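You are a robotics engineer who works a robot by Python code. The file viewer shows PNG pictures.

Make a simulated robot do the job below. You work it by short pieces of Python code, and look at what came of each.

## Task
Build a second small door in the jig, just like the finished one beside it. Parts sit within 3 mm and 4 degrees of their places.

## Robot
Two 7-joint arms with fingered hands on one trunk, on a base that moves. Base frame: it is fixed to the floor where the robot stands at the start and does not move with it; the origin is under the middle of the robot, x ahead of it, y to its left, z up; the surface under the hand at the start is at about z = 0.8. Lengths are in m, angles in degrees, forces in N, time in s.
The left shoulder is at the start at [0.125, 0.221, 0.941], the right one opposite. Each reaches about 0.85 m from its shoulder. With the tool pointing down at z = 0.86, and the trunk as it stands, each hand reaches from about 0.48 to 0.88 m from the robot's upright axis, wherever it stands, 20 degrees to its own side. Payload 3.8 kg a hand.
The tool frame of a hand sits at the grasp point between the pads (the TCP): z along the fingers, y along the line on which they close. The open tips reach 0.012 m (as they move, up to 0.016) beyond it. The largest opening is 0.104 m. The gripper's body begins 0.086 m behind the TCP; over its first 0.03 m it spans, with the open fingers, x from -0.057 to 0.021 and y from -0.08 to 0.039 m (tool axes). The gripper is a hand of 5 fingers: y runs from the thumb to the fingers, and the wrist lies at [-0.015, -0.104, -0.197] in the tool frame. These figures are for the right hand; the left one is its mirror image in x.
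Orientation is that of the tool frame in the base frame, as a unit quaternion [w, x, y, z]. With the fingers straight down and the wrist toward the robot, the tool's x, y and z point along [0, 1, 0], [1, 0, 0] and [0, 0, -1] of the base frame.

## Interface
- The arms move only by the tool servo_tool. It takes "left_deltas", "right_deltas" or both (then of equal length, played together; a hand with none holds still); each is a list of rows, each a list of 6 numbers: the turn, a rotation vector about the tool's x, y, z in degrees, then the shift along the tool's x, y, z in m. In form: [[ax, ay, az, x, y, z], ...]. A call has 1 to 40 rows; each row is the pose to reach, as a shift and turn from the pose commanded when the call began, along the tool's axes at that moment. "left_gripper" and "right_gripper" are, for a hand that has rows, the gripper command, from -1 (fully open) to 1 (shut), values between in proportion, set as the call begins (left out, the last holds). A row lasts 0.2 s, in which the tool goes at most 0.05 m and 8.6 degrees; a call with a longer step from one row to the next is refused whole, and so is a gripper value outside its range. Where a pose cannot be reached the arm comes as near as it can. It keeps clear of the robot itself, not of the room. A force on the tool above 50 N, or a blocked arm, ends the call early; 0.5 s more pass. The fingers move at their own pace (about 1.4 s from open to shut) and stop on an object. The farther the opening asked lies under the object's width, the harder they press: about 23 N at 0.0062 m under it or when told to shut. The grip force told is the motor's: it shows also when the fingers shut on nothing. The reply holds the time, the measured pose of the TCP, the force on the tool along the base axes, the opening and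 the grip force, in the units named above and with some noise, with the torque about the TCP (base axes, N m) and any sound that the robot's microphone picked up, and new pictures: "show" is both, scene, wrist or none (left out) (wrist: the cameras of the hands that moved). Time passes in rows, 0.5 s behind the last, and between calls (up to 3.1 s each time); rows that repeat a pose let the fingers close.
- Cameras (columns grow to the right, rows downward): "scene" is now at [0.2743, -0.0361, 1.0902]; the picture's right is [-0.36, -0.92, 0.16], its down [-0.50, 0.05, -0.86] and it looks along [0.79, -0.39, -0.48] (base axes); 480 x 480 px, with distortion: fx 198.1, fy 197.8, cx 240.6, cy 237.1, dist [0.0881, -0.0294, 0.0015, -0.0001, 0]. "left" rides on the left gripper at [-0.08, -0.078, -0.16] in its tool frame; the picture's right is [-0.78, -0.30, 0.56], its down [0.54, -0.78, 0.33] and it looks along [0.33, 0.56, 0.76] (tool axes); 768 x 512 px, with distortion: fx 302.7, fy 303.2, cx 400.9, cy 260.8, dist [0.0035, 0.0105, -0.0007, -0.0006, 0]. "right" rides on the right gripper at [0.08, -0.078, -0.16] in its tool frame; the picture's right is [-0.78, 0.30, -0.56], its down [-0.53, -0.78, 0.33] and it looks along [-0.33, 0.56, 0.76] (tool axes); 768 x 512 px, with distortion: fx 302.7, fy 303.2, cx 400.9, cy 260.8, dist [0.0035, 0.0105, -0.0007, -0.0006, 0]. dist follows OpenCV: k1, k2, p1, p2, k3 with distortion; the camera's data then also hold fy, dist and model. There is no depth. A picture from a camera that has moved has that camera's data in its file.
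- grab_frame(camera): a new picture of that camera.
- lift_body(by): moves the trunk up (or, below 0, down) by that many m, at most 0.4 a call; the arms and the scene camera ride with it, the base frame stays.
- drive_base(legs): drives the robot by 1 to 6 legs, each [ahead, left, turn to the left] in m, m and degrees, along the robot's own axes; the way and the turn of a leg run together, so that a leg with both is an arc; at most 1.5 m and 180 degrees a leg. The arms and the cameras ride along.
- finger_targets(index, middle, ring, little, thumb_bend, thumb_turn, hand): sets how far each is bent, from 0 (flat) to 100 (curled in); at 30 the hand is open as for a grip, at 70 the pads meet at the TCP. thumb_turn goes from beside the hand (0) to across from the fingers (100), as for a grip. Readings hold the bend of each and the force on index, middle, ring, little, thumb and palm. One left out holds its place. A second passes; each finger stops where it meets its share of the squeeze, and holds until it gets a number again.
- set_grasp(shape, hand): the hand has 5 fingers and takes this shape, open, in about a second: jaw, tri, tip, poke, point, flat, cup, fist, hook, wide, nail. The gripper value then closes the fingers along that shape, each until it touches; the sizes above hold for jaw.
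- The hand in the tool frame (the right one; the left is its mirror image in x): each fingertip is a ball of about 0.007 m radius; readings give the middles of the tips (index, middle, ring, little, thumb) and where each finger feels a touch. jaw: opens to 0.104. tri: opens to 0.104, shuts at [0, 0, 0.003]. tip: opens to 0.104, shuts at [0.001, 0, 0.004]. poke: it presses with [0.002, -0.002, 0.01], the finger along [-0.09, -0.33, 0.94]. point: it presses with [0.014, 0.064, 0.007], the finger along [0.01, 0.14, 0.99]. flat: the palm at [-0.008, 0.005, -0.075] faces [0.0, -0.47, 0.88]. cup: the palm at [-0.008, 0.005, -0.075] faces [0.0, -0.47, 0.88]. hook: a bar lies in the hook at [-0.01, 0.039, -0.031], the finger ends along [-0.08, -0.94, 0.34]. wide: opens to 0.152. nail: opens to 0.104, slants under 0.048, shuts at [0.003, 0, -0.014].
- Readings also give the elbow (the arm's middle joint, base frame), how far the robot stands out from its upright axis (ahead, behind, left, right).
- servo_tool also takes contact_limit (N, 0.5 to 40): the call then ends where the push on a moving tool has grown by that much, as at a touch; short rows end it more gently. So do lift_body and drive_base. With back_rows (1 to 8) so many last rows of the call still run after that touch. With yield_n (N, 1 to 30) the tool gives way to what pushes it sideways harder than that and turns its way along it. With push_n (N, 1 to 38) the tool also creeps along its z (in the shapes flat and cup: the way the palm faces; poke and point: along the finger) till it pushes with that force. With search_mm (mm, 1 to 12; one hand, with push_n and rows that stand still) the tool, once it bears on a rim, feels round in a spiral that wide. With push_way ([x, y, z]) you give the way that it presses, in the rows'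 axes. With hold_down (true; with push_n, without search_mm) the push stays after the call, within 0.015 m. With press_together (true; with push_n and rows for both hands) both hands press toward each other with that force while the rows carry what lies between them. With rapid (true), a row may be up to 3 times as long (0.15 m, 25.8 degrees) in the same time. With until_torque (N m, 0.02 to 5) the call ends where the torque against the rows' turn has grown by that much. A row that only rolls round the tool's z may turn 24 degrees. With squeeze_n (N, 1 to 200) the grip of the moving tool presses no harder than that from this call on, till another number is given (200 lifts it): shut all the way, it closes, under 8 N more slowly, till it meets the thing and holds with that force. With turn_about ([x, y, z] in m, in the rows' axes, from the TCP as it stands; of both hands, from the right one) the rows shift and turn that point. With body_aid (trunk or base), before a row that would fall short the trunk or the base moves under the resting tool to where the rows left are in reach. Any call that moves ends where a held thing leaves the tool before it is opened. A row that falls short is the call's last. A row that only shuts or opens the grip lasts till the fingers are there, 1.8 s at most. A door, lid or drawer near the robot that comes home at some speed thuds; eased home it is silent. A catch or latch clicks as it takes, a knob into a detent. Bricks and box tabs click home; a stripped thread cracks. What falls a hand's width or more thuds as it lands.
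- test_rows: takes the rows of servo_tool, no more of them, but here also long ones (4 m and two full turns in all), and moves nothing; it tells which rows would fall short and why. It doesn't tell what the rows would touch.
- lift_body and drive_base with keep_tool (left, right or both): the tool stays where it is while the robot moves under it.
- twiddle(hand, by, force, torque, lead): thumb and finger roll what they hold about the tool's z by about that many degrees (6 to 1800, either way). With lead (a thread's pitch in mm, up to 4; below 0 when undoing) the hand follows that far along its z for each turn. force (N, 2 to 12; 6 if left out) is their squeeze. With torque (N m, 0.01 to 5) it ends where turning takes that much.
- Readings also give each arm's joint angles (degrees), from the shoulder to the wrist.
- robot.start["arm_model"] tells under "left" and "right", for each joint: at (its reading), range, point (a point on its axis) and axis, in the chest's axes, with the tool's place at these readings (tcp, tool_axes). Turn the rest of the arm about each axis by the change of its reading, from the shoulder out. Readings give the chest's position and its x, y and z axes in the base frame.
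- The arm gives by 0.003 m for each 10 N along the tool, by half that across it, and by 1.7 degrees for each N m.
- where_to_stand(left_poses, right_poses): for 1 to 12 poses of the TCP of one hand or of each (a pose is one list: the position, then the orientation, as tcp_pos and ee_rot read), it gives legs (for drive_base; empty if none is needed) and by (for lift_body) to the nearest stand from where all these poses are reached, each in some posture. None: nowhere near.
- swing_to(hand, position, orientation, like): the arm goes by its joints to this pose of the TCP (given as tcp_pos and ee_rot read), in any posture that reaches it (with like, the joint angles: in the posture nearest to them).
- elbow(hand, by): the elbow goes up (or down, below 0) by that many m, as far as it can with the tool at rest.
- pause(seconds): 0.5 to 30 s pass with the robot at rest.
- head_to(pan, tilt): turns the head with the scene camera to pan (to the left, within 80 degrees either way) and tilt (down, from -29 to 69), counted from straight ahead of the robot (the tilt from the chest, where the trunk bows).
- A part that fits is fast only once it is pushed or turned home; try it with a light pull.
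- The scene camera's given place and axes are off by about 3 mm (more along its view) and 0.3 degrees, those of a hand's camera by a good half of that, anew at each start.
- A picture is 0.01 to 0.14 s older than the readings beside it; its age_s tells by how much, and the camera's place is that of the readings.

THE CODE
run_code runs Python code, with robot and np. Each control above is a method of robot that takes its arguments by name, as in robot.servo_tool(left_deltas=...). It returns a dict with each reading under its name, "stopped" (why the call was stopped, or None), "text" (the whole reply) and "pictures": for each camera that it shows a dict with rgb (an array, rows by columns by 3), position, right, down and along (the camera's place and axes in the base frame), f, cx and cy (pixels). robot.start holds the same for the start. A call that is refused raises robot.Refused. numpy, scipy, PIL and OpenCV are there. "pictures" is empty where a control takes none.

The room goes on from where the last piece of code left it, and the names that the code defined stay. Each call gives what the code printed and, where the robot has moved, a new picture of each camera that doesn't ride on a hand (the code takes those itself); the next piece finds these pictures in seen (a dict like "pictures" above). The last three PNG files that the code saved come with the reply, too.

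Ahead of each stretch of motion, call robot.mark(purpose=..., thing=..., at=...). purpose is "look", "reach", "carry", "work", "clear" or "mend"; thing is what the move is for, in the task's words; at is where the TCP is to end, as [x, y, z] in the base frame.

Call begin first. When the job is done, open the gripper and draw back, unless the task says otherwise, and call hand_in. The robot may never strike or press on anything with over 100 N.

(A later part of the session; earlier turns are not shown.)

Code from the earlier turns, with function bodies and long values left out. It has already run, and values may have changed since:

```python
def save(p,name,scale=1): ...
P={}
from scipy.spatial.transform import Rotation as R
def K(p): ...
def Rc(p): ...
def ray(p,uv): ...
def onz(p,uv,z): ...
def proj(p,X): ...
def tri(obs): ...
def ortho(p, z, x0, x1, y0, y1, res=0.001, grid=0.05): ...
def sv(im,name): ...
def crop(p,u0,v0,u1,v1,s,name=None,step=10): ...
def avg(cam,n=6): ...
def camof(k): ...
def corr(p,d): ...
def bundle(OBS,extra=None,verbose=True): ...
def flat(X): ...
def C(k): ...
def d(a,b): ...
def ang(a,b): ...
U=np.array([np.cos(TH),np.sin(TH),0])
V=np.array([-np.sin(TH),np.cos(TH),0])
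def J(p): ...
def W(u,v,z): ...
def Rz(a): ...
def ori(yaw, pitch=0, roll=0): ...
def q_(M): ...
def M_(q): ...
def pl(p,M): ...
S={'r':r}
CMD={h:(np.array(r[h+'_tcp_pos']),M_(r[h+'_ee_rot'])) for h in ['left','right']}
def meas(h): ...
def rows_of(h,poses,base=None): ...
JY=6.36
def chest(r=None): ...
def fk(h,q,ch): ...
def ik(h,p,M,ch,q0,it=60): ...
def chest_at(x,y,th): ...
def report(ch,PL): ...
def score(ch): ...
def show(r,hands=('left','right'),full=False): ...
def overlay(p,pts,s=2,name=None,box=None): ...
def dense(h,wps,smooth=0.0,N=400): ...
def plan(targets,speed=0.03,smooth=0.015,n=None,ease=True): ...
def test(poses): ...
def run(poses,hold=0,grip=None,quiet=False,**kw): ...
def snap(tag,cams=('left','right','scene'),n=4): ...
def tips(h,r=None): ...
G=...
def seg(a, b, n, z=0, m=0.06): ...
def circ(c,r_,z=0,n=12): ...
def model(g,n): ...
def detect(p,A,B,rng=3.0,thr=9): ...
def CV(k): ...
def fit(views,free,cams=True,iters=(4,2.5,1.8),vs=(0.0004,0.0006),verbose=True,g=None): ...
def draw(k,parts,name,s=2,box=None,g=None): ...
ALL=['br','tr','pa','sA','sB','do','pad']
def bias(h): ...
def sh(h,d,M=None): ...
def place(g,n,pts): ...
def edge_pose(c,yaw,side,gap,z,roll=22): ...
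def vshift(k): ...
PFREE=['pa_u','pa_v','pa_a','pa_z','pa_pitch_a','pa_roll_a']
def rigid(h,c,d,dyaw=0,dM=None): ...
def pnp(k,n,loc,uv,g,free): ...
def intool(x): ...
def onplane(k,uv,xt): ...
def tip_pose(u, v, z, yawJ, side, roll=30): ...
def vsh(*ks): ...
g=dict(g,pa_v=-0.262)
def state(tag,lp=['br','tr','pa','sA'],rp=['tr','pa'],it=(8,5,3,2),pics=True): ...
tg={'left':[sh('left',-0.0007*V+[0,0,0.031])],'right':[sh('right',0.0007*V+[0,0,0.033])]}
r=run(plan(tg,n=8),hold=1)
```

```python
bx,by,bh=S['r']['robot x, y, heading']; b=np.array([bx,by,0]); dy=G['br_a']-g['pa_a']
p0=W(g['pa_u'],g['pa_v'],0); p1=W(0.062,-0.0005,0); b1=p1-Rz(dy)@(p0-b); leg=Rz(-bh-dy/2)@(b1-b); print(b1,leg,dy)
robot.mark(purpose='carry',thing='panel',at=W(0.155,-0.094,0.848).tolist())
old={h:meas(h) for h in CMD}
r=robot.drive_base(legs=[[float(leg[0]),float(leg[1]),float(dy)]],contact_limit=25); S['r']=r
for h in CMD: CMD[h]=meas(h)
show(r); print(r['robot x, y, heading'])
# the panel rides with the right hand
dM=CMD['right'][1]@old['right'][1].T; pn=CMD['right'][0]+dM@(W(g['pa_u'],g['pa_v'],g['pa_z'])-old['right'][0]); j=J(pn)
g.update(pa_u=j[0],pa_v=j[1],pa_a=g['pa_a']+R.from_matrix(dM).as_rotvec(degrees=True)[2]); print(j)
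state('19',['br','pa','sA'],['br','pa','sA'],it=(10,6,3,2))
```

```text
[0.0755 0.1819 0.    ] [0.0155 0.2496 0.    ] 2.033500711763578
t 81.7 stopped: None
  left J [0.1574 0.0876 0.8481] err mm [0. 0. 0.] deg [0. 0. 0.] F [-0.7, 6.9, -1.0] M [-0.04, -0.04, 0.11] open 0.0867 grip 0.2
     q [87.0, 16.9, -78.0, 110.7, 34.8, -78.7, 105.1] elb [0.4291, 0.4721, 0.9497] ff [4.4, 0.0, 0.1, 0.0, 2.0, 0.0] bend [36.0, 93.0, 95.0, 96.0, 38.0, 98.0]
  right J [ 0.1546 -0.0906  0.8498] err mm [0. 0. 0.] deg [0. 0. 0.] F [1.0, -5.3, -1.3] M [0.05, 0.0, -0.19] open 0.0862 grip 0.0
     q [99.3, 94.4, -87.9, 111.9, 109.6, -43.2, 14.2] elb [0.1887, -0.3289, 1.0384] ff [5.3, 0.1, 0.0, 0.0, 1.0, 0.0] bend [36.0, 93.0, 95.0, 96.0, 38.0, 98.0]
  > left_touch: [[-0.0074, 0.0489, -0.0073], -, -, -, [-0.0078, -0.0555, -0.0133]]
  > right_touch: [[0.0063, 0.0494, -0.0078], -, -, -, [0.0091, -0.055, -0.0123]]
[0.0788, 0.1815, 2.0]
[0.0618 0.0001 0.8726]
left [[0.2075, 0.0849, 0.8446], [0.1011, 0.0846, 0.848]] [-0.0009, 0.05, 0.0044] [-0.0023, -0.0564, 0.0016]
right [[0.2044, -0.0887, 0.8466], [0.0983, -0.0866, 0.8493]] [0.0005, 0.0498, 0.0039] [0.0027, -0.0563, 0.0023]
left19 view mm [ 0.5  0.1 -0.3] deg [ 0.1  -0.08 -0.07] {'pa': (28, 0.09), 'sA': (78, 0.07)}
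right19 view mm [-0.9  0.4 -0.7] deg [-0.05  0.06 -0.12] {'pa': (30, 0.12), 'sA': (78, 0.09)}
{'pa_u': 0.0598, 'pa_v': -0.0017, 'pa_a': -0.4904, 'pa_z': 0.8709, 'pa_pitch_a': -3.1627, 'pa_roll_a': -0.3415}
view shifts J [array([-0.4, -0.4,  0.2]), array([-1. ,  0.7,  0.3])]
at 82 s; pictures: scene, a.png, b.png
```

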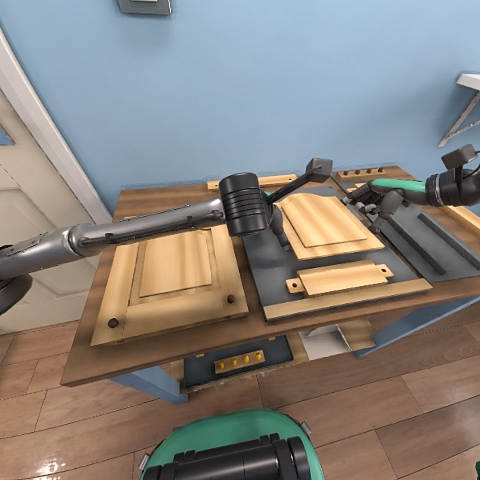

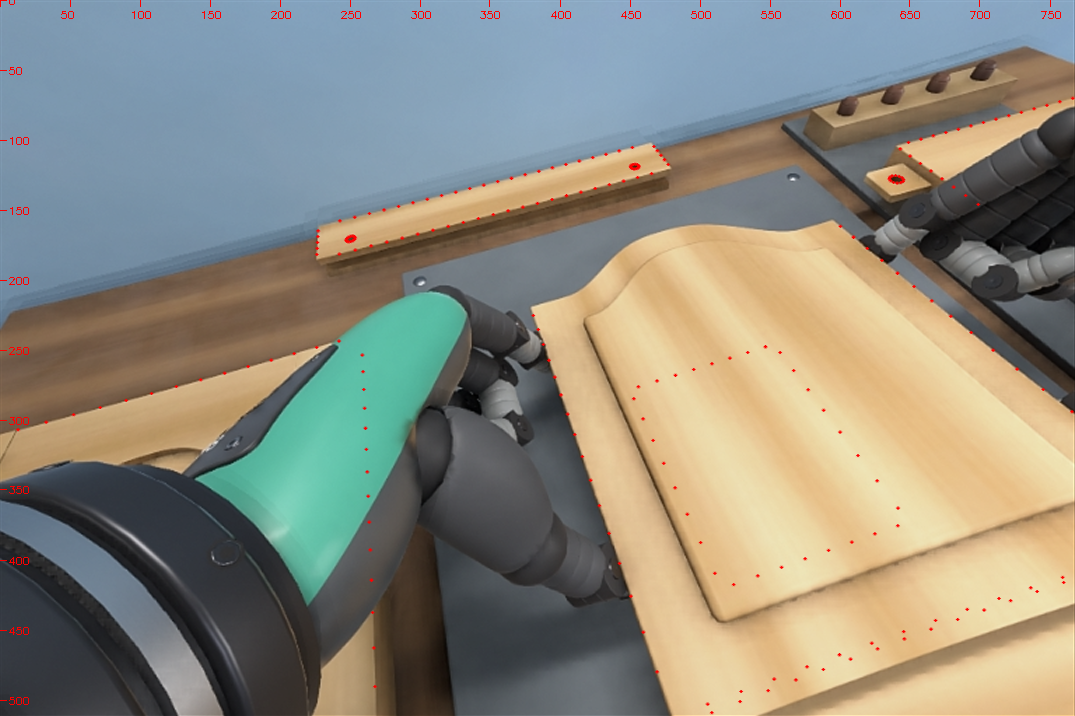

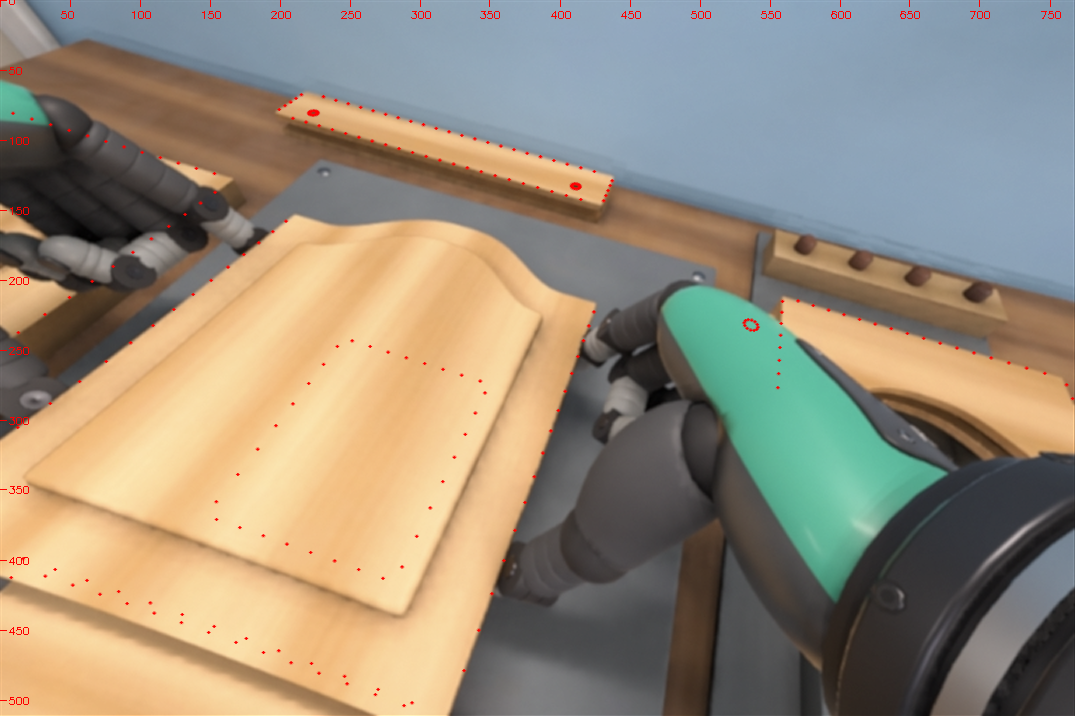

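```python
snap('19',('scene',),4); g['pa_u']=0.0545
fit({'left19':['pa','sA'],'right19':['pa','sA'],'s19':['br','pa','do']},PFREE,cams=False,iters=(6,3,2),vs=(0.001,0.002),g=g)
draw('s19',ALL,'a.png',5,(230,170,460,330),g=g)
```

```text
left19 view mm [ 0.3  0.3 -0.3] deg [ 0.14 -0.06 -0.04] {'pa': (37, 0.12), 'sA': (78, 0.07)}
right19 view mm [-1.6  1.1 -1.8] deg [-0.03  0.18 -0.09] {'pa': (39, 0.11), 'sA': (78, 0.12)}
s19 view mm [ 0.2 -0.  -0.1] deg [-0.06 -0.01 -0.02] {'br': (60, 0.09), 'pa': (41, 0.16), 'do': (31, 0.12)}
{'pa_u': 0.0538, 'pa_v': -0.0013, 'pa_a': -0.6063, 'pa_z': 0.8712, 'pa_pitch_a': -3.0987, 'pa_roll_a': -0.2611}
at 84 s; pictures: a.png
```

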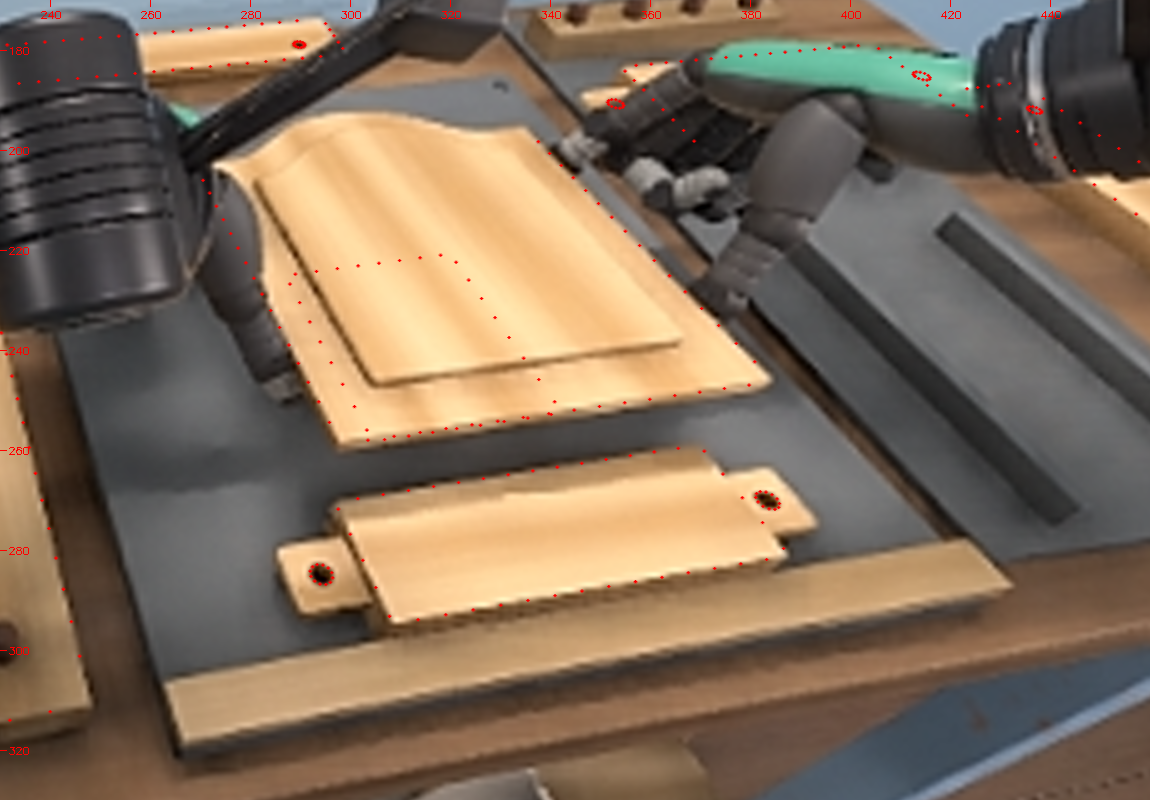

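```python
robot.mark(purpose='carry',thing='panel',at=W(0.164,-0.099,0.823).tolist())
ps=plan({'left':[sh('left',0.009*U+[0,0,-0.010]),sh('left',0.009*U+[0,0,-0.0262])],'right':[sh('right',0.009*U+[0,0,-0.011]),sh('right',0.009*U+[0,0,-0.029])]},n=7,smooth=0.004)
for h,s in(('left',1),('right',-1)):
    p,M=ps[h][-1]; ps[h]+=[(p+s*V*0.0095*k/8,M) for k in range(1,9)]
r=run(ps,hold=1)
g.update(pa_u=0.063,pa_v=0,pa_a=-0.3,pa_z=0.825,pa_pitch_a=0,pa_roll_a=0)
snap('20',('scene',),3)
state('20',['br','pa','sA'],['br','pa','sA'],it=(12,7,3,2))
```

```text
t 87.6 stopped: None
  left J [0.1661 0.0959 0.8231] err mm [-0.3 -1.2  1.2] deg [ 0.  -0.3 -0.5] F [-1.1, -0.5, 1.7] M [0.0, -0.12, -0.08] open 0.0861 grip 0.1
     q [84.3, 18.9, -79.3, 110.1, 32.2, -75.1, 103.9] elb [0.4224, 0.4787, 0.9387] ff [2.2, 0.0, 0.0, 0.0, 0.8, 0.0] bend [36.0, 93.0, 95.0, 96.0, 38.0, 98.0]
  right J [ 0.1629 -0.0978  0.8223] err mm [-0.6  2.3  1.5] deg [ 0.1 -0.6  0.6] F [0.1, 0.9, 3.3] M [0.06, -0.14, 0.05] open 0.0863 grip 0.0
     q [96.4, 92.1, -89.4, 108.3, 112.1, -39.6, 8.9] elb [0.1996, -0.3294, 1.0373] ff [3.2, 0.0, 0.1, 0.0, 0.6, 0.0] bend [37.0, 93.0, 95.0, 96.0, 38.0, 98.0]
  > left_touch: [[0.0051, 0.0546, 0.0086], -, -, -, [-0.0115, -0.056, -0.001]]
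  > right_touch: [[-0.0041, 0.0531, 0.0099], -, -, -, [0.0001, -0.0564, 0.0083]]
  > left joints allow a turn about the tool's z of: [70.0, -100.0]
  > right joints allow a turn about the tool's z of: [190.0, -160.0]
left [[0.2166, 0.0941, 0.8201], [0.1101, 0.0917, 0.8241]] [0.0002, 0.0505, 0.0035] [-0.0045, -0.056, 0.0013]
right [[0.2107, -0.0947, 0.8189], [0.1093, -0.0964, 0.8205]] [0.0007, 0.0477, 0.0048] [0.0006, -0.0537, 0.0019]
left20 view mm [1.6 1.4 2.1] deg [0.03 0.01 0.02] {'br': (6, 0.13), 'pa': (39, 0.06), 'sA': (78, 0.09)}
right20 view mm [-0.6 -0.1 -1.9] deg [-0.26  0.09 -0.08] {'br': (8, 0.13), 'pa': (42, 0.09), 'sA': (78, 0.11)}
{'pa_u': 0.0613, 'pa_v': -0.0027, 'pa_a': 1.2319, 'pa_z': 0.8276, 'pa_pitch_a': 0.0416, 'pa_roll_a': 3.9153}
view shifts J [array([-0.4, -1.3, -2.6]), array([-1.2,  0.4,  1.5])]
at 88 s; pictures: scene, a.png, b.png
```

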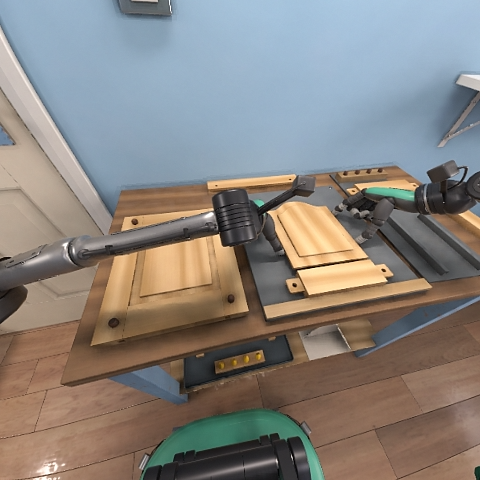

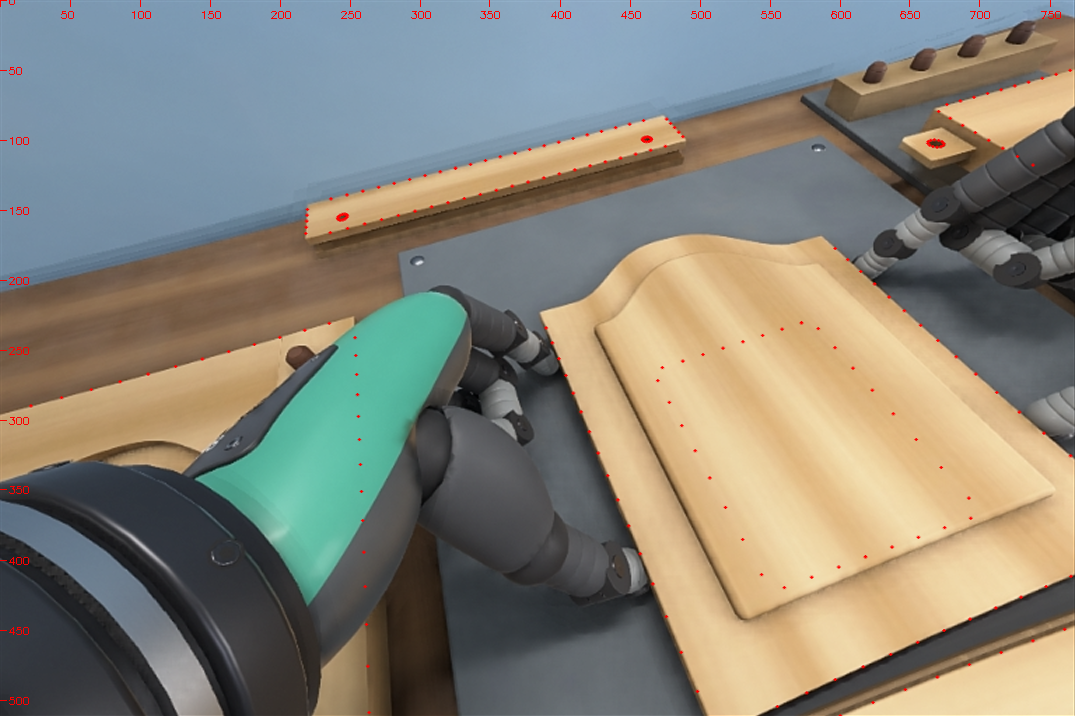

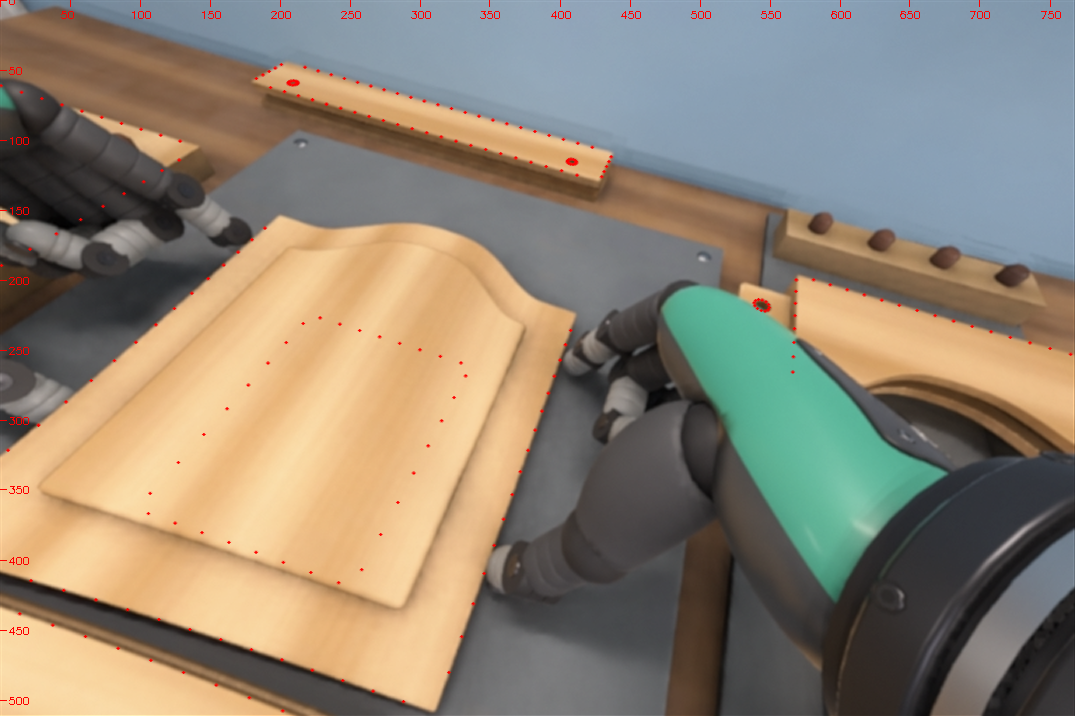

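```python
tg={'left':[sh('left',0.006*V+[0,0,0.001]),sh('left',0.006*V+[0,0,0.003])],'right':[sh('right',-0.002*V+[0,0,0.002]),sh('right',-0.002*V+[0,0,0.0035])]}
r=run(plan(tg,n=4,smooth=0.001),hold=1)
g.update(pa_z=0.825,pa_pitch_a=0,pa_roll_a=0)
state('21',['br','pa','sA','tr'],['br','pa','sA'],it=(10,6,3,2))
```

```text
t 91.0 stopped: None
  left J [0.1657 0.1012 0.8245] err mm [-0.7 -1.9 -0.4] deg [ 0.1 -0.  -0.4] F [-0.2, 0.2, -0.1] M [-0.01, 0.0, 0.03] open 0.0984 grip 0.1
     q [84.3, 20.0, -78.7, 111.0, 32.9, -75.4, 103.5] elb [0.4204, 0.4837, 0.9394] ff [0.0, 0.1, 0.0, 0.1, 0.1, 0.0] bend [30.0, 93.0, 95.0, 96.0, 34.0, 97.0]
  right J [ 0.1632 -0.1002  0.8252] err mm [-0.4  1.9  0.9] deg [-0.  -0.2  0.4] F [-0.1, 0.3, 0.0] M [0.02, 0.04, 0.04] open 0.0935 grip 0.1
     q [96.5, 92.3, -89.1, 108.1, 112.1, -40.3, 9.1] elb [0.1985, -0.328, 1.0341] ff [0.1, 0.1, 0.0, 0.0, 0.1, 0.1] bend [31.0, 93.0, 95.0, 96.0, 34.0, 97.0]
  > left joints allow a turn about the tool's z of: [70.0, -100.0]
  > right joints allow a turn about the tool's z of: [190.0, -150.0]
left [[0.2234, 0.0997, 0.8229], [0.107, 0.0994, 0.8241]] [-0.0004, 0.0577, 0.0019] [-0.0015, -0.0587, 0.0015]
right [[0.2209, -0.0989, 0.8235], [0.1034, -0.0991, 0.8237]] [0.0004, 0.0577, 0.0023] [0.0001, -0.0598, 0.0017]
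left21 view mm [1.  0.  0.9] deg [ 0.   -0.   -0.13] {'br': (6, 0.07), 'pa': (40, 0.07), 'sA': (78, 0.09), 'tr': (26, 0.17)}
right21 view mm [-0.4 -0.6 -1.9] deg [-0.19  0.14 -0.11] {'br': (8, 0.16), 'pa': (44, 0.08), 'sA': (78, 0.11)}
{'pa_u': 0.0614, 'pa_v': -0.0025, 'pa_a': 1.1409, 'pa_z': 0.8249, 'pa_pitch_a': -0.0603, 'pa_roll_a': 0.1598}
view shifts J [array([ 0.2, -1. , -0.9]), array([-0.7,  0.4,  1.9])]
at 91 s; pictures: scene, a.png, b.png
```

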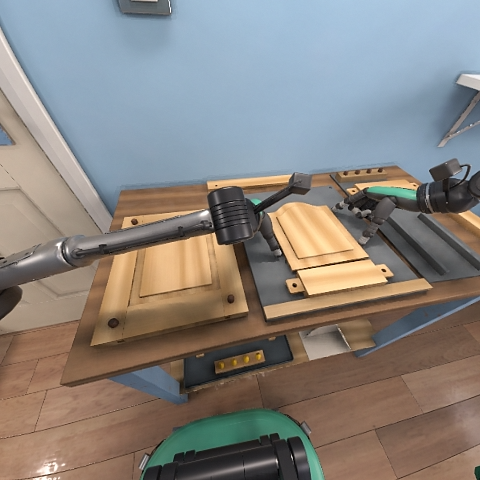

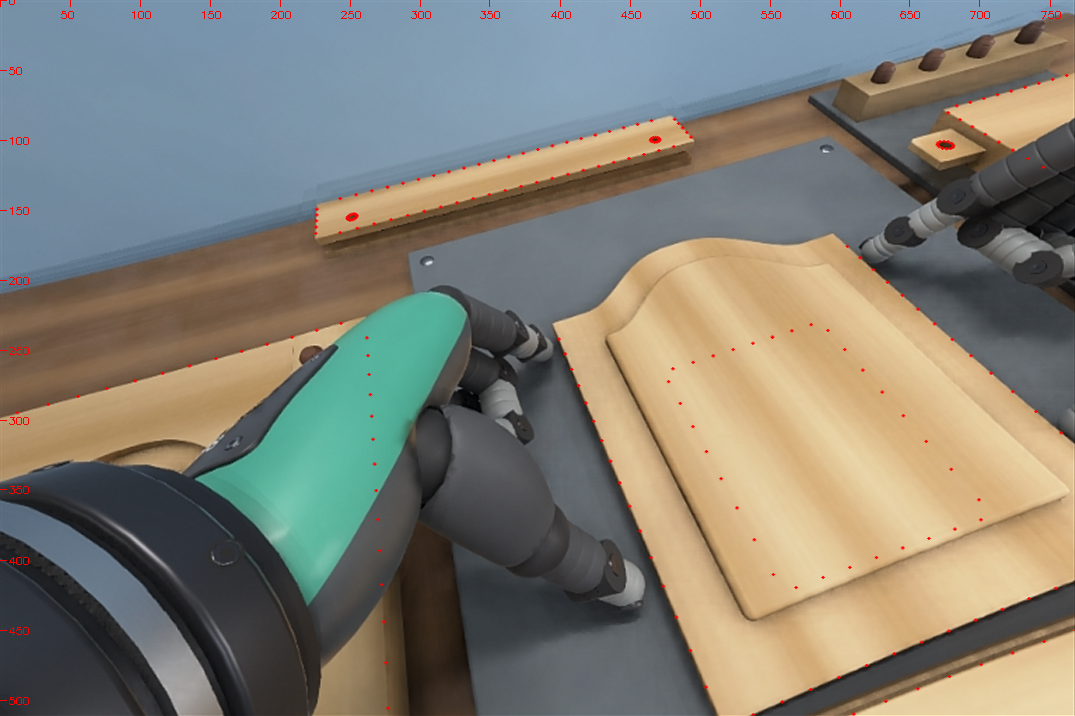

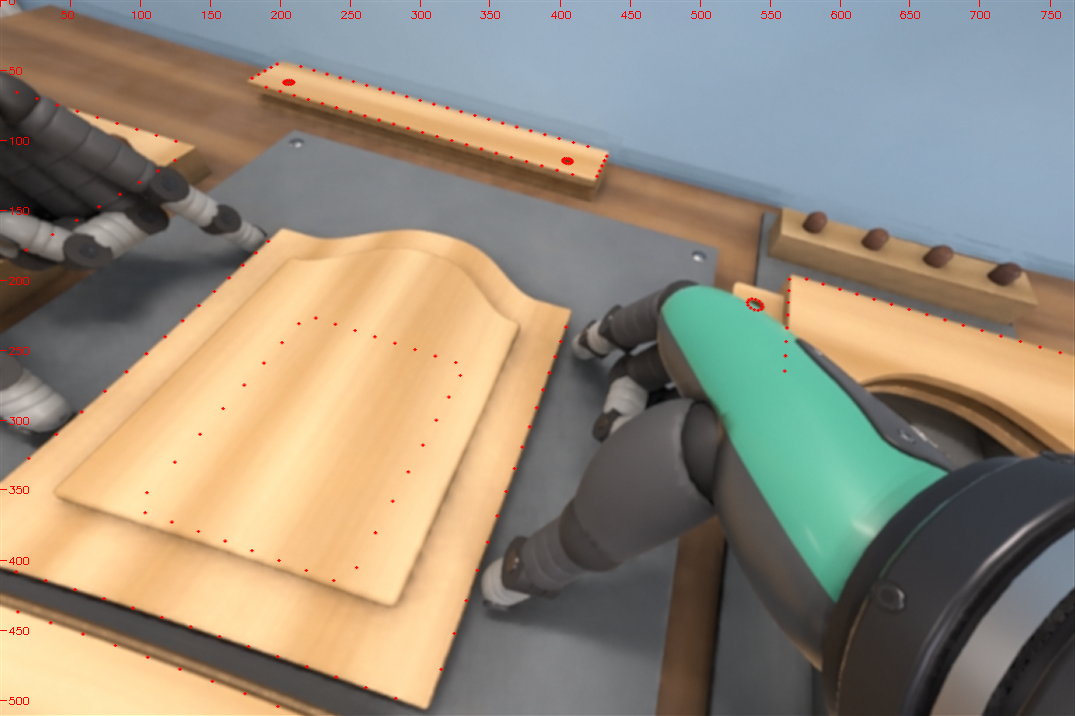

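```python
for h in CMD: CMD[h]=meas(h)
robot.mark(purpose='work',thing='panel',at=W(0.146,-0.094,0.824).tolist())
ps=plan({'left':[sh('left',-0.0055*V)],'right':[sh('right',0.0045*V+[0,0,-0.0013])]},n=3)
for h in CMD:
    p,M=ps[h][-1]; ps[h]+=[(p,M)]*3+[(p-U*0.017*k/7,M) for k in range(1,8)]
r=run(ps,push_n=4,press_together=True)
g.update(pa_u=0.049,pa_v=0,pa_a=0)
state('22',['br','pa','sA','tr'],['br','pa','sA'],it=(8,5,3,2))
```

```text
t 94.3 stopped: None
  left J [0.15   0.0953 0.8251] err mm [ 1.3 -0.4  0.6] deg [0.2 0.  0. ] F [0.3, 5.5, 0.3] M [0.02, -0.03, -0.09] open 0.0846 grip 0.0
     q [83.6, 18.6, -79.0, 112.7, 31.5, -77.9, 105.2] elb [0.4206, 0.4768, 0.9347] ff [2.1, 0.0, 0.0, 0.1, 2.9, 0.1] bend [34.0, 93.0, 95.0, 96.0, 38.0, 99.0]
  right J [ 0.1472 -0.0952  0.822 ] err mm [ 1.1  0.5 -1.9] deg [ 0.1 -0.1  0.1] F [-0.1, -4.7, 0.1] M [-0.02, 0.04, 0.1] open 0.0941 grip 0.1
     q [95.7, 95.3, -88.9, 112.0, 111.2, -39.4, 10.0] elb [0.1864, -0.3293, 1.0407] ff [1.8, 0.1, 0.1, 0.1, 3.4, 0.0] bend [29.0, 93.0, 95.0, 96.0, 38.0, 100.0]
  > left_touch: [[-0.0052, 0.0574, 0.007], -, -, -, [-0.0062, -0.0609, 0.0087]]
  > right_touch: [[0.0049, 0.0605, 0.0048], -, -, -, [0.0038, -0.0555, 0.005]]
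  > left joints allow a turn about the tool's z of: [70.0, -90.0]
  > right joints allow a turn about the tool's z of: [170.0, -170.0]
left [[0.2055, 0.0929, 0.8228], [0.0935, 0.0932, 0.826]] [-0.0009, 0.0556, 0.003] [-0.0024, -0.0564, 0.0005]
right [[0.2076, -0.0938, 0.8199], [0.091, -0.0948, 0.8203]] [0.0001, 0.0604, 0.0027] [-0.0004, -0.0562, 0.0015]
left22 view mm [ 0.2 -0.2  1.2] deg [ 0.09 -0.06 -0.12] {'br': (12, 0.07), 'pa': (42, 0.16), 'sA': (78, 0.08), 'tr': (30, 0.13)}
right22 view mm [ 0.5 -0.6 -1.4] deg [-0.22  0.02 -0.07] {'br': (14, 0.12), 'pa': (41, 0.21), 'sA': (78, 0.09)}
{'pa_u': 0.0531, 'pa_v': -0.0019, 'pa_a': 0.2667, 'pa_z': 0.8249, 'pa_pitch_a': -0.0303, 'pa_roll_a': 0.2577}
view shifts J [array([ 0.8, -0.4, -0.9]), array([-0.2, -0.4,  1.5])]
at 94 s; pictures: scene, a.png, b.png
```

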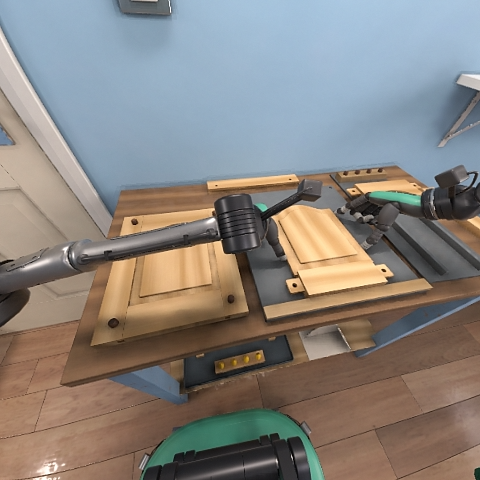

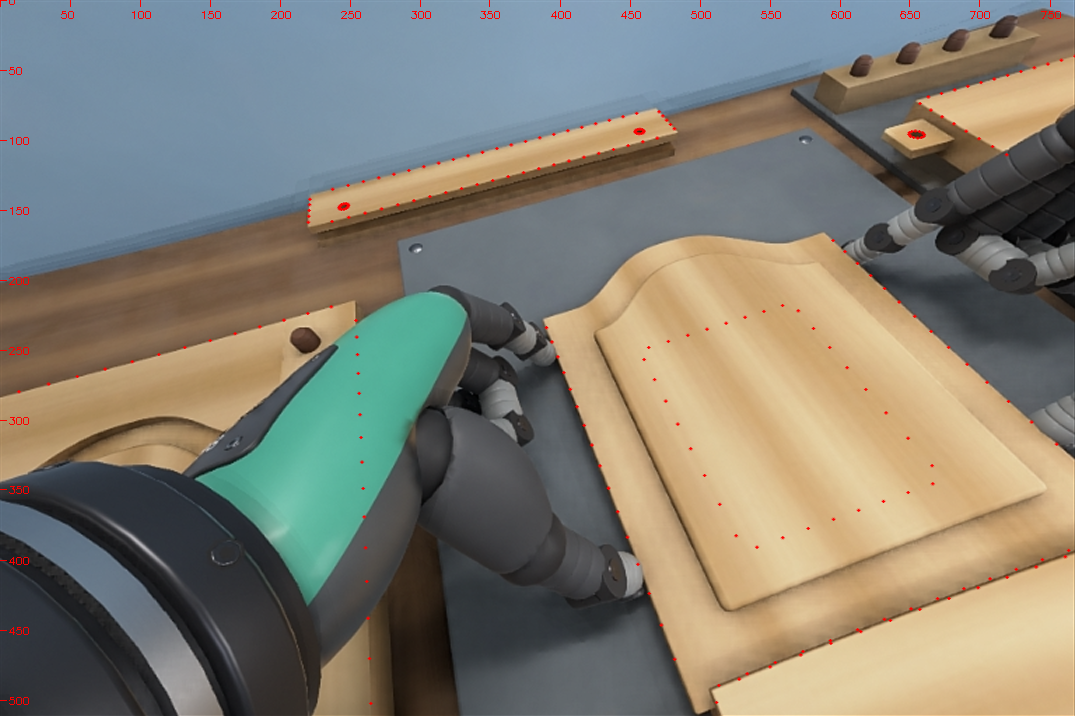

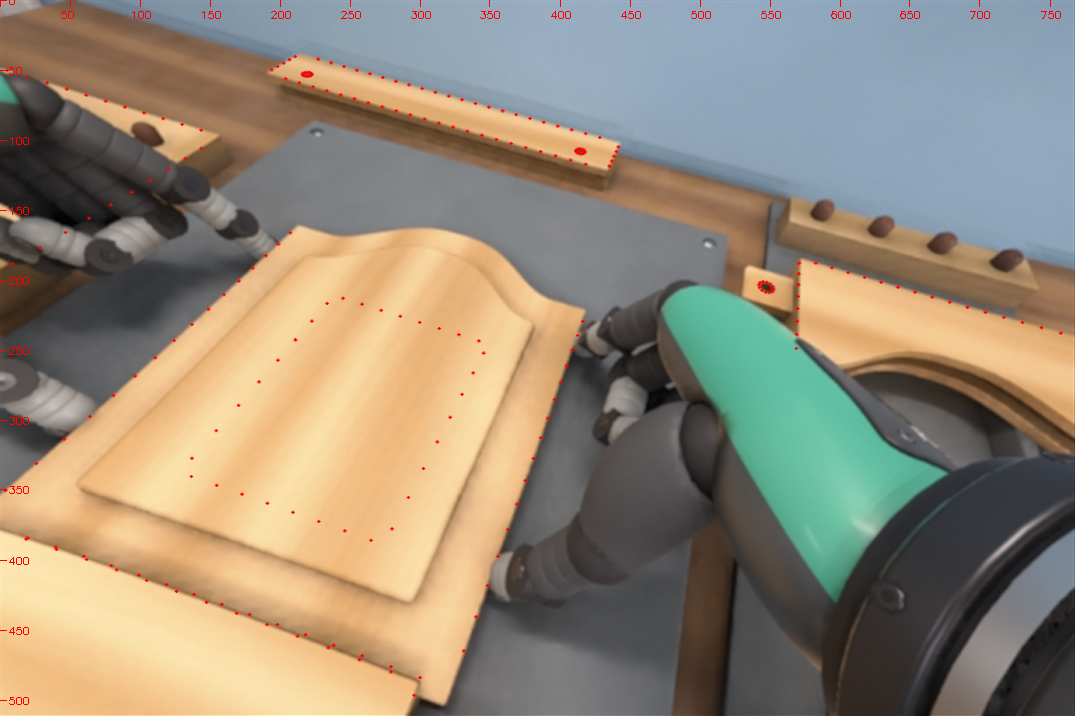

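```python
print('21 FL,FR',J(onz(CV('left21'),np.array([(552,324),(834,234)])/1.4,0.8249)))
print('22 left FL,FR,NL',J(onz(CV('left22'),np.array([(543,320),(825,233),(696,714)])/1.4,0.8249)))
print('22 right FL,FR,NR',J(onz(CV('right22'),np.array([(297,226),(586,309),(444,706)])/1.4,0.8249)))
_model=model
def model(g,n):
    if n=='pj':   # the panel in the jig: sides and far shoulders only
        w=g['Wp']/2;Lp=g['Lp']; E=[seg((0.012,-w),(Lp,-w),16),seg((Lp,w),(0.012,w),16),seg((Lp,-w),(Lp,-w+0.016),5,m=0.2),seg((Lp,w-0.016),(Lp,w),5,m=0.2)]
        p=np.concatenate([e[0] for e in E]); d=np.concatenate([e[1] for e in E]); return place(g,'pa',p),place(g,'pa',p+0.0005*d)
    return _model(g,n)
g.update(pa_u=0.046,pa_z=0.8249,pa_pitch_a=0,pa_roll_a=0)
fit({'left22':['br','pj','sA','tr'],'right22':['br','pj','sA']},['pa_u','pa_v','pa_a'],cams=False,iters=(4,2),vs=(0.0015,0.003),g=g)
g21=dict(g,pa_u=0.0614,pa_v=-0.0025,pa_a=1.14); fit({'left21':['br','pj','sA','tr'],'right21':['br','pj','sA']},['pa_u','pa_v','pa_a'],cams=False,iters=(4,2),vs=(0.0015,0.003),g=g21)
a=crop(P['left22'],440,440,580,512,7); b=crop(P['right22'],230,440,370,512,7); sv(np.concatenate([a,b]),'a.png')
```

```text
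21 FL,FR [[ 0.2362  0.0889  0.8249]
 [ 0.2396 -0.0864  0.8249]]
22 left FL,FR,NL [[ 0.2241  0.0868  0.8249]
 [ 0.2255 -0.0883  0.8249]
 [ 0.0482  0.0857  0.8249]]
22 right FL,FR,NR [[ 0.2248  0.0868  0.8249]
 [ 0.2277 -0.0886  0.8249]
 [ 0.0491 -0.0899  0.8249]]
left22 view mm [-0.  -0.9  1. ] deg [-0.02 -0.03 -0.11] {'br': (13, 0.06), 'pj': (41, 0.08), 'sA': (78, 0.09), 'tr': (30, 0.12)}
right22 view mm [ 0.2 -0.  -1.1] deg [-0.12  0.07 -0.07] {'br': (14, 0.12), 'pj': (40, 0.08), 'sA': (78, 0.09)}
{'pa_u': 0.0501, 'pa_v': -0.0021, 'pa_a': 0.4569}
left21 view mm [ 0.6 -0.5  0.8] deg [-0.08  0.04 -0.11] {'br': (6, 0.07), 'pj': (40, 0.06), 'sA': (78, 0.12), 'tr': (26, 0.14)}
right21 view mm [-0.8 -0.3 -1.9] deg [-0.14  0.18 -0.1 ] {'br': (8, 0.06), 'pj': (41, 0.07), 'sA': (78, 0.1)}
{'pa_u': 0.0629, 'pa_v': -0.0025, 'pa_a': 1.1872}
at 94 s; pictures: a.png
```

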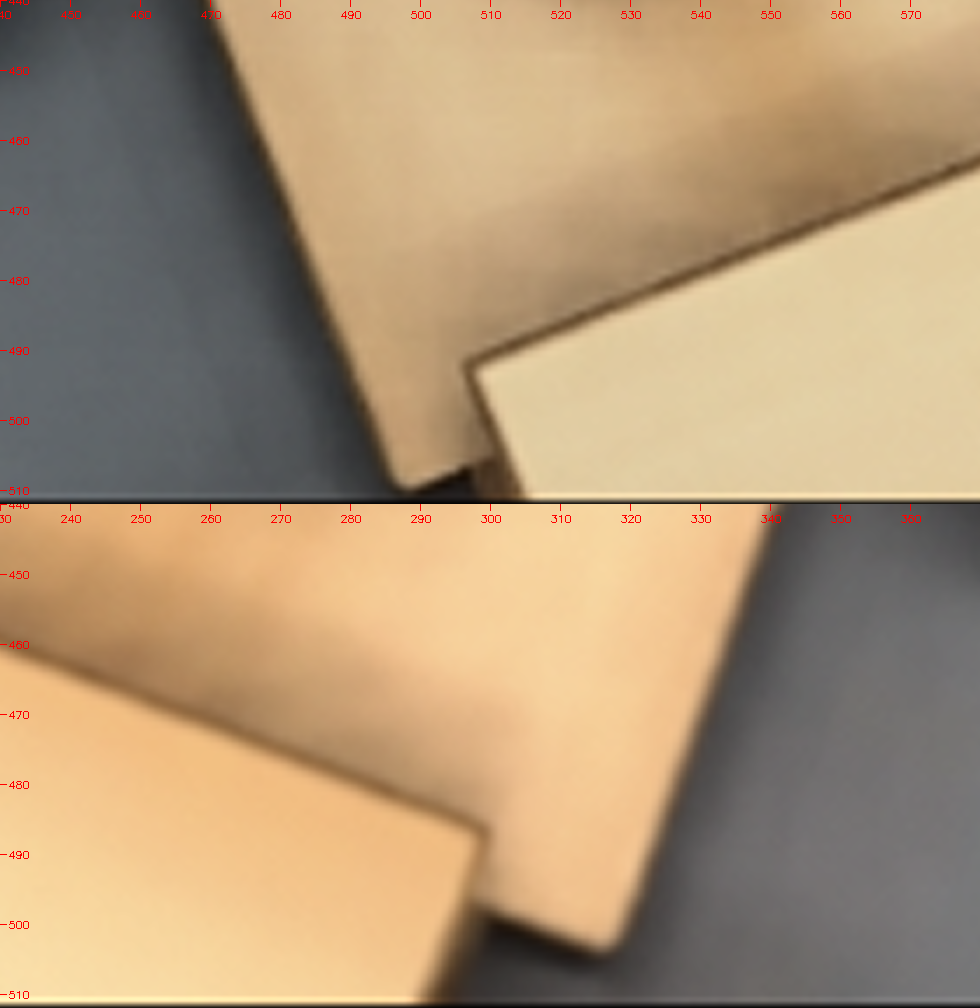

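```python
G['Lp']=g['Lp']=0.1777
robot.mark(purpose='work',thing='panel',at=W(0.142,-0.094,0.823).tolist())
r=run(plan({h:[sh(h,-0.0048*U+0.0012*V)] for h in CMD},n=4),push_n=4,press_together=True)
g.update(pa_u=0.045)
snap('23',('left','right'),2)
fit({'left23':['br','pj','sA','tr'],'right23':['br','pj','sA']},['pa_u','pa_v','pa_a'],cams=False,iters=(5,3,2),vs=(0.0015,0.003),g=g)
PJ=['br','tr','pj','sA','sB','do']
draw('left23',PJ,'a.png',1.4,g=g); draw('right23',PJ,'b.png',1.4,g=g)
```

```text
t 95.7 stopped: None
  left J [0.1445 0.0955 0.8257] err mm [-0.6 -1.   0.6] deg [0. 0. 0.] F [0.2, 5.2, -0.3] M [0.04, 0.03, -0.06] open 0.085 grip 0.0
     q [83.4, 18.9, -79.0, 113.7, 31.2, -78.5, 105.6] elb [0.4211, 0.4826, 0.9317] ff [1.9, 0.0, 0.0, 0.1, 2.6, 0.0] bend [37.0, 93.0, 95.0, 96.0, 38.0, 99.0]
  right J [ 0.1415 -0.0925  0.823 ] err mm [-0.9  1.6  1. ] deg [ 0.  -0.2 -0. ] F [-0.3, -5.0, -1.1] M [-0.03, -0.02, 0.11] open 0.0913 grip 0.1
     q [95.5, 96.2, -88.9, 113.0, 111.2, -39.2, 9.9] elb [0.1759, -0.3297, 1.0377] ff [1.4, 0.1, 0.0, 0.0, 3.3, 0.1] bend [30.0, 93.0, 95.0, 96.0, 38.0, 98.0]
  > left_touch: [[-0.005, 0.048, 0.0078], -, -, -, [-0.0057, -0.0598, 0.0086]]
  > right_touch: [[0.006, 0.0569, 0.005], -, -, -, [0.0045, -0.0562, 0.0036]]
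  > left joints allow a turn about the tool's z of: [250.0, -90.0]
  > right joints allow a turn about the tool's z of: [170.0, -170.0]
left23 view mm [ 1.  -0.8 -0.3] deg [-0.07  0.05 -0.07] {'br': (13, 0.08), 'pj': (41, 0.07), 'sA': (78, 0.11), 'tr': (31, 0.12)}
right23 view mm [-0.3 -0.5 -1.3] deg [-0.07  0.08 -0.01] {'br': (15, 0.06), 'pj': (41, 0.06), 'sA': (78, 0.11)}
{'pa_u': 0.0453, 'pa_v': -0.0007, 'pa_a': 0.2325}
at 96 s; pictures: scene, a.png, b.png
```

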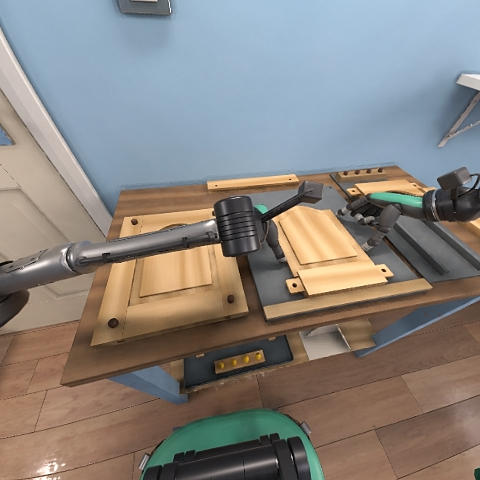

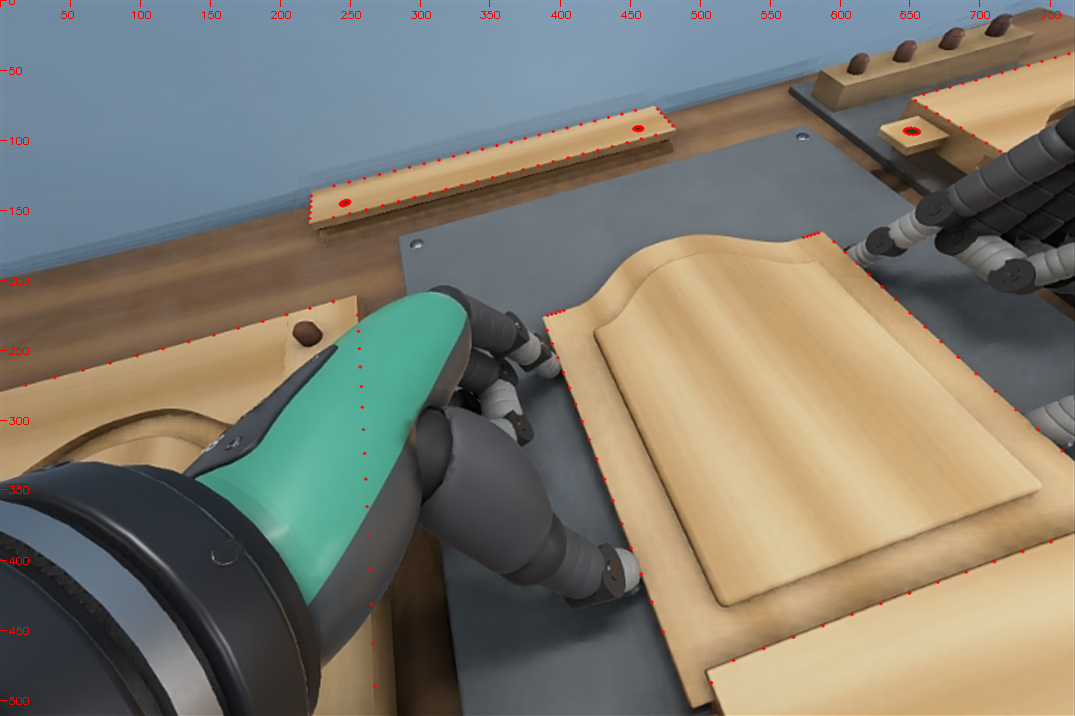

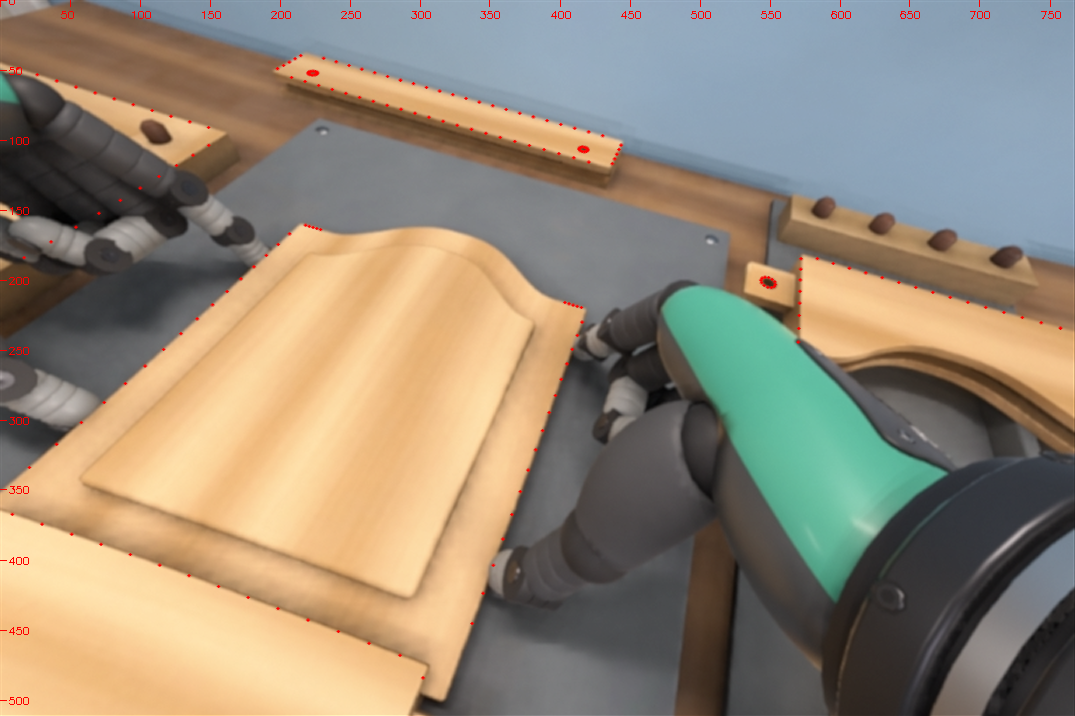

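```python
for k in ['pa_u','pa_v','pa_a','pa_z','pa_pitch_a','pa_roll_a']: G[k]=g[k]
robot.mark(purpose='clear',thing='panel',at=W(0.20,-0.06,0.92).tolist())
tg={'left':[sh('left',0.012*V+[0,0,0.001]),sh('left',0.03*V+[0,0,0.03]),(W(0.17,0.24,0.93),ori(JY+2,0,-5))],
    'right':[sh('right',-0.012*V+[0,0,0.001]),sh('right',-0.018*V+[0,0,0.03]),(W(0.20,-0.075,0.92),ori(JY,0,5))]}
ps=plan(tg,speed=0.028,smooth=0.006); test(ps)
r=run(ps)
bx,by,bh=S['r']['robot x, y, heading']; leg=Rz(-bh+1)@(np.array([0.07,-0.05,0])-[bx,by,0])
robot.mark(purpose='reach',thing='top rail',at=place(G,'tr',[(-0.023,0,-0.008)])[0].tolist())
r=robot.drive_base(legs=[[float(leg[0]),float(leg[1]),-2.0]]); print(r['robot x, y, heading'],r['stopped'])
r=robot.set_grasp(shape='tri',hand='right'); S['r']=r
for h in CMD: CMD[h]=meas(h)
show(r); print(r['right_fingertips'])
snap('24',n=3)
g=dict(G); fit({'left24':['br','pj','sA','tr'],'right24':['tr','sA','sB'],'s24':['br','do','sA','pj','sB']},['pa_u','pa_v','pa_a','tr_u','tr_v','tr_a'],cams=False,iters=(5,3,2),vs=(0.001,0.002),g=g)
draw('left24',PJ,'a.png',1.4,g=g); draw('right24',PJ,'b.png',1.4,g=g)
```

```text
test: every row is in reach
left fingertips at the last pose, as now bent (base frame): [[0.625, 0.209, 0.925], [0.573, 0.215, 0.976], [0.567, 0.231, 0.982], [0.564, 0.243, 0.988], [0.524, 0.194, 0.929]]
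right fingertips at the last pose, as now bent (base frame): [[0.702, -0.1, 0.918], [0.641, -0.12, 0.966], [0.64, -0.137, 0.973], [0.64, -0.149, 0.979], [0.589, -0.113, 0.919]]
t 98.1 stopped: None
  left J [0.1679 0.2401 0.9296] err mm [-2.1  0.1 -0.4] deg [0.1 0.2 0.2] F [-0.4, 0.1, -0.1] M [0.01, -0.01, 0.01] open 0.0922 grip 0.1
     q [100.5, 28.6, -70.1, 117.5, 55.5, -103.1, 86.2] elb [0.4238, 0.5293, 1.0243] ff [0.0, 0.0, 0.1, 0.0, 0.0, 0.1] bend [30.0, 93.0, 95.0, 96.0, 35.0, 97.0]
  right J [ 0.2002 -0.075   0.9197] err mm [ 0.2  0.  -0.3] deg [-0.4  0.1 -0.3] F [-0.5, 1.0, -0.7] M [0.01, -0.03, 0.01] open 0.1022 grip 0.1
     q [104.2, 78.3, -75.2, 112.3, 79.4, -68.4, 33.1] elb [0.2676, -0.3175, 1.043] ff [0.0, 0.0, 0.0, 0.0, 0.0, 0.0] bend [30.0, 93.0, 95.0, 96.0, 32.0, 97.0]
  > left joints allow a turn about the tool's z of: [230.0, -120.0]
  > right joints allow a turn about the tool's z of: [160.0, -150.0]
[0.0668, -0.0503, 0.0] None
t 101.0 stopped: None
  left J [ 0.132  -0.0071  0.9293] err mm [0. 0. 0.] deg [0. 0. 0.] F [-0.4, 0.3, -0.8] M [0.02, 0.0, -0.04] open 0.0922 grip 0.0
     q [100.5, 28.6, -70.1, 117.5, 55.5, -103.1, 86.2] elb [0.4217, 0.2825, 1.0236] ff [0.0, 0.0, 0.0, 0.0, 0.0, 0.0] bend [30.0, 93.0, 95.0, 96.0, 35.0, 97.0]
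  right J [ 0.1521 -0.3225  0.9197] err mm [0. 0. 0.] deg [0. 0. 0.] F [0.3, 0.0, 0.7] M [0.01, 0.01, 0.01] open 0.0976 grip 0.1
     q [104.1, 78.4, -75.2, 112.3, 79.5, -68.3, 33.1] elb [0.241, -0.5535, 1.0454] ff [0.0, 0.1, 0.0, 0.1, 0.0, 0.0] bend [30.0, 35.0, 95.0, 96.0, 31.0, 97.0]
[[0.0087, 0.0589, 0.003], [-0.0087, 0.0522, 0.0039], [-0.0249, -0.0077, -0.055], [-0.0364, -0.0075, -0.0616], [0.0003, -0.0585, 0.002]]
left24 view mm [-0.1 -0.6  1.6] deg [-0.02  0.01 -0.05] {'br': (33, 0.19), 'pj': (25, 0.05), 'sA': (41, 0.07), 'tr': (33, 0.07)}
right24 view mm [-0.5  0.5 -1.4] deg [-0.05 -0.04 -0.14] {'tr': (42, 0.14), 'sA': (21, 0.09), 'sB': (18, 0.07)}
s24 view mm [-0.1 -0.  -0.1] deg [-0.    0.02  0.  ] {'br': (57, 0.14), 'do': (44, 0.09), 'sA': (40, 0.11), 'pj': (42, 0.11), 'sB': (76, 0.08)}
{'pa_u': 0.0449, 'pa_v': 0.0, 'pa_a': 0.0083, 'tr_u': 0.2961, 'tr_v': -0.2788, 'tr_a': -2.1587}
at 101 s; pictures: scene, a.png, b.png
```

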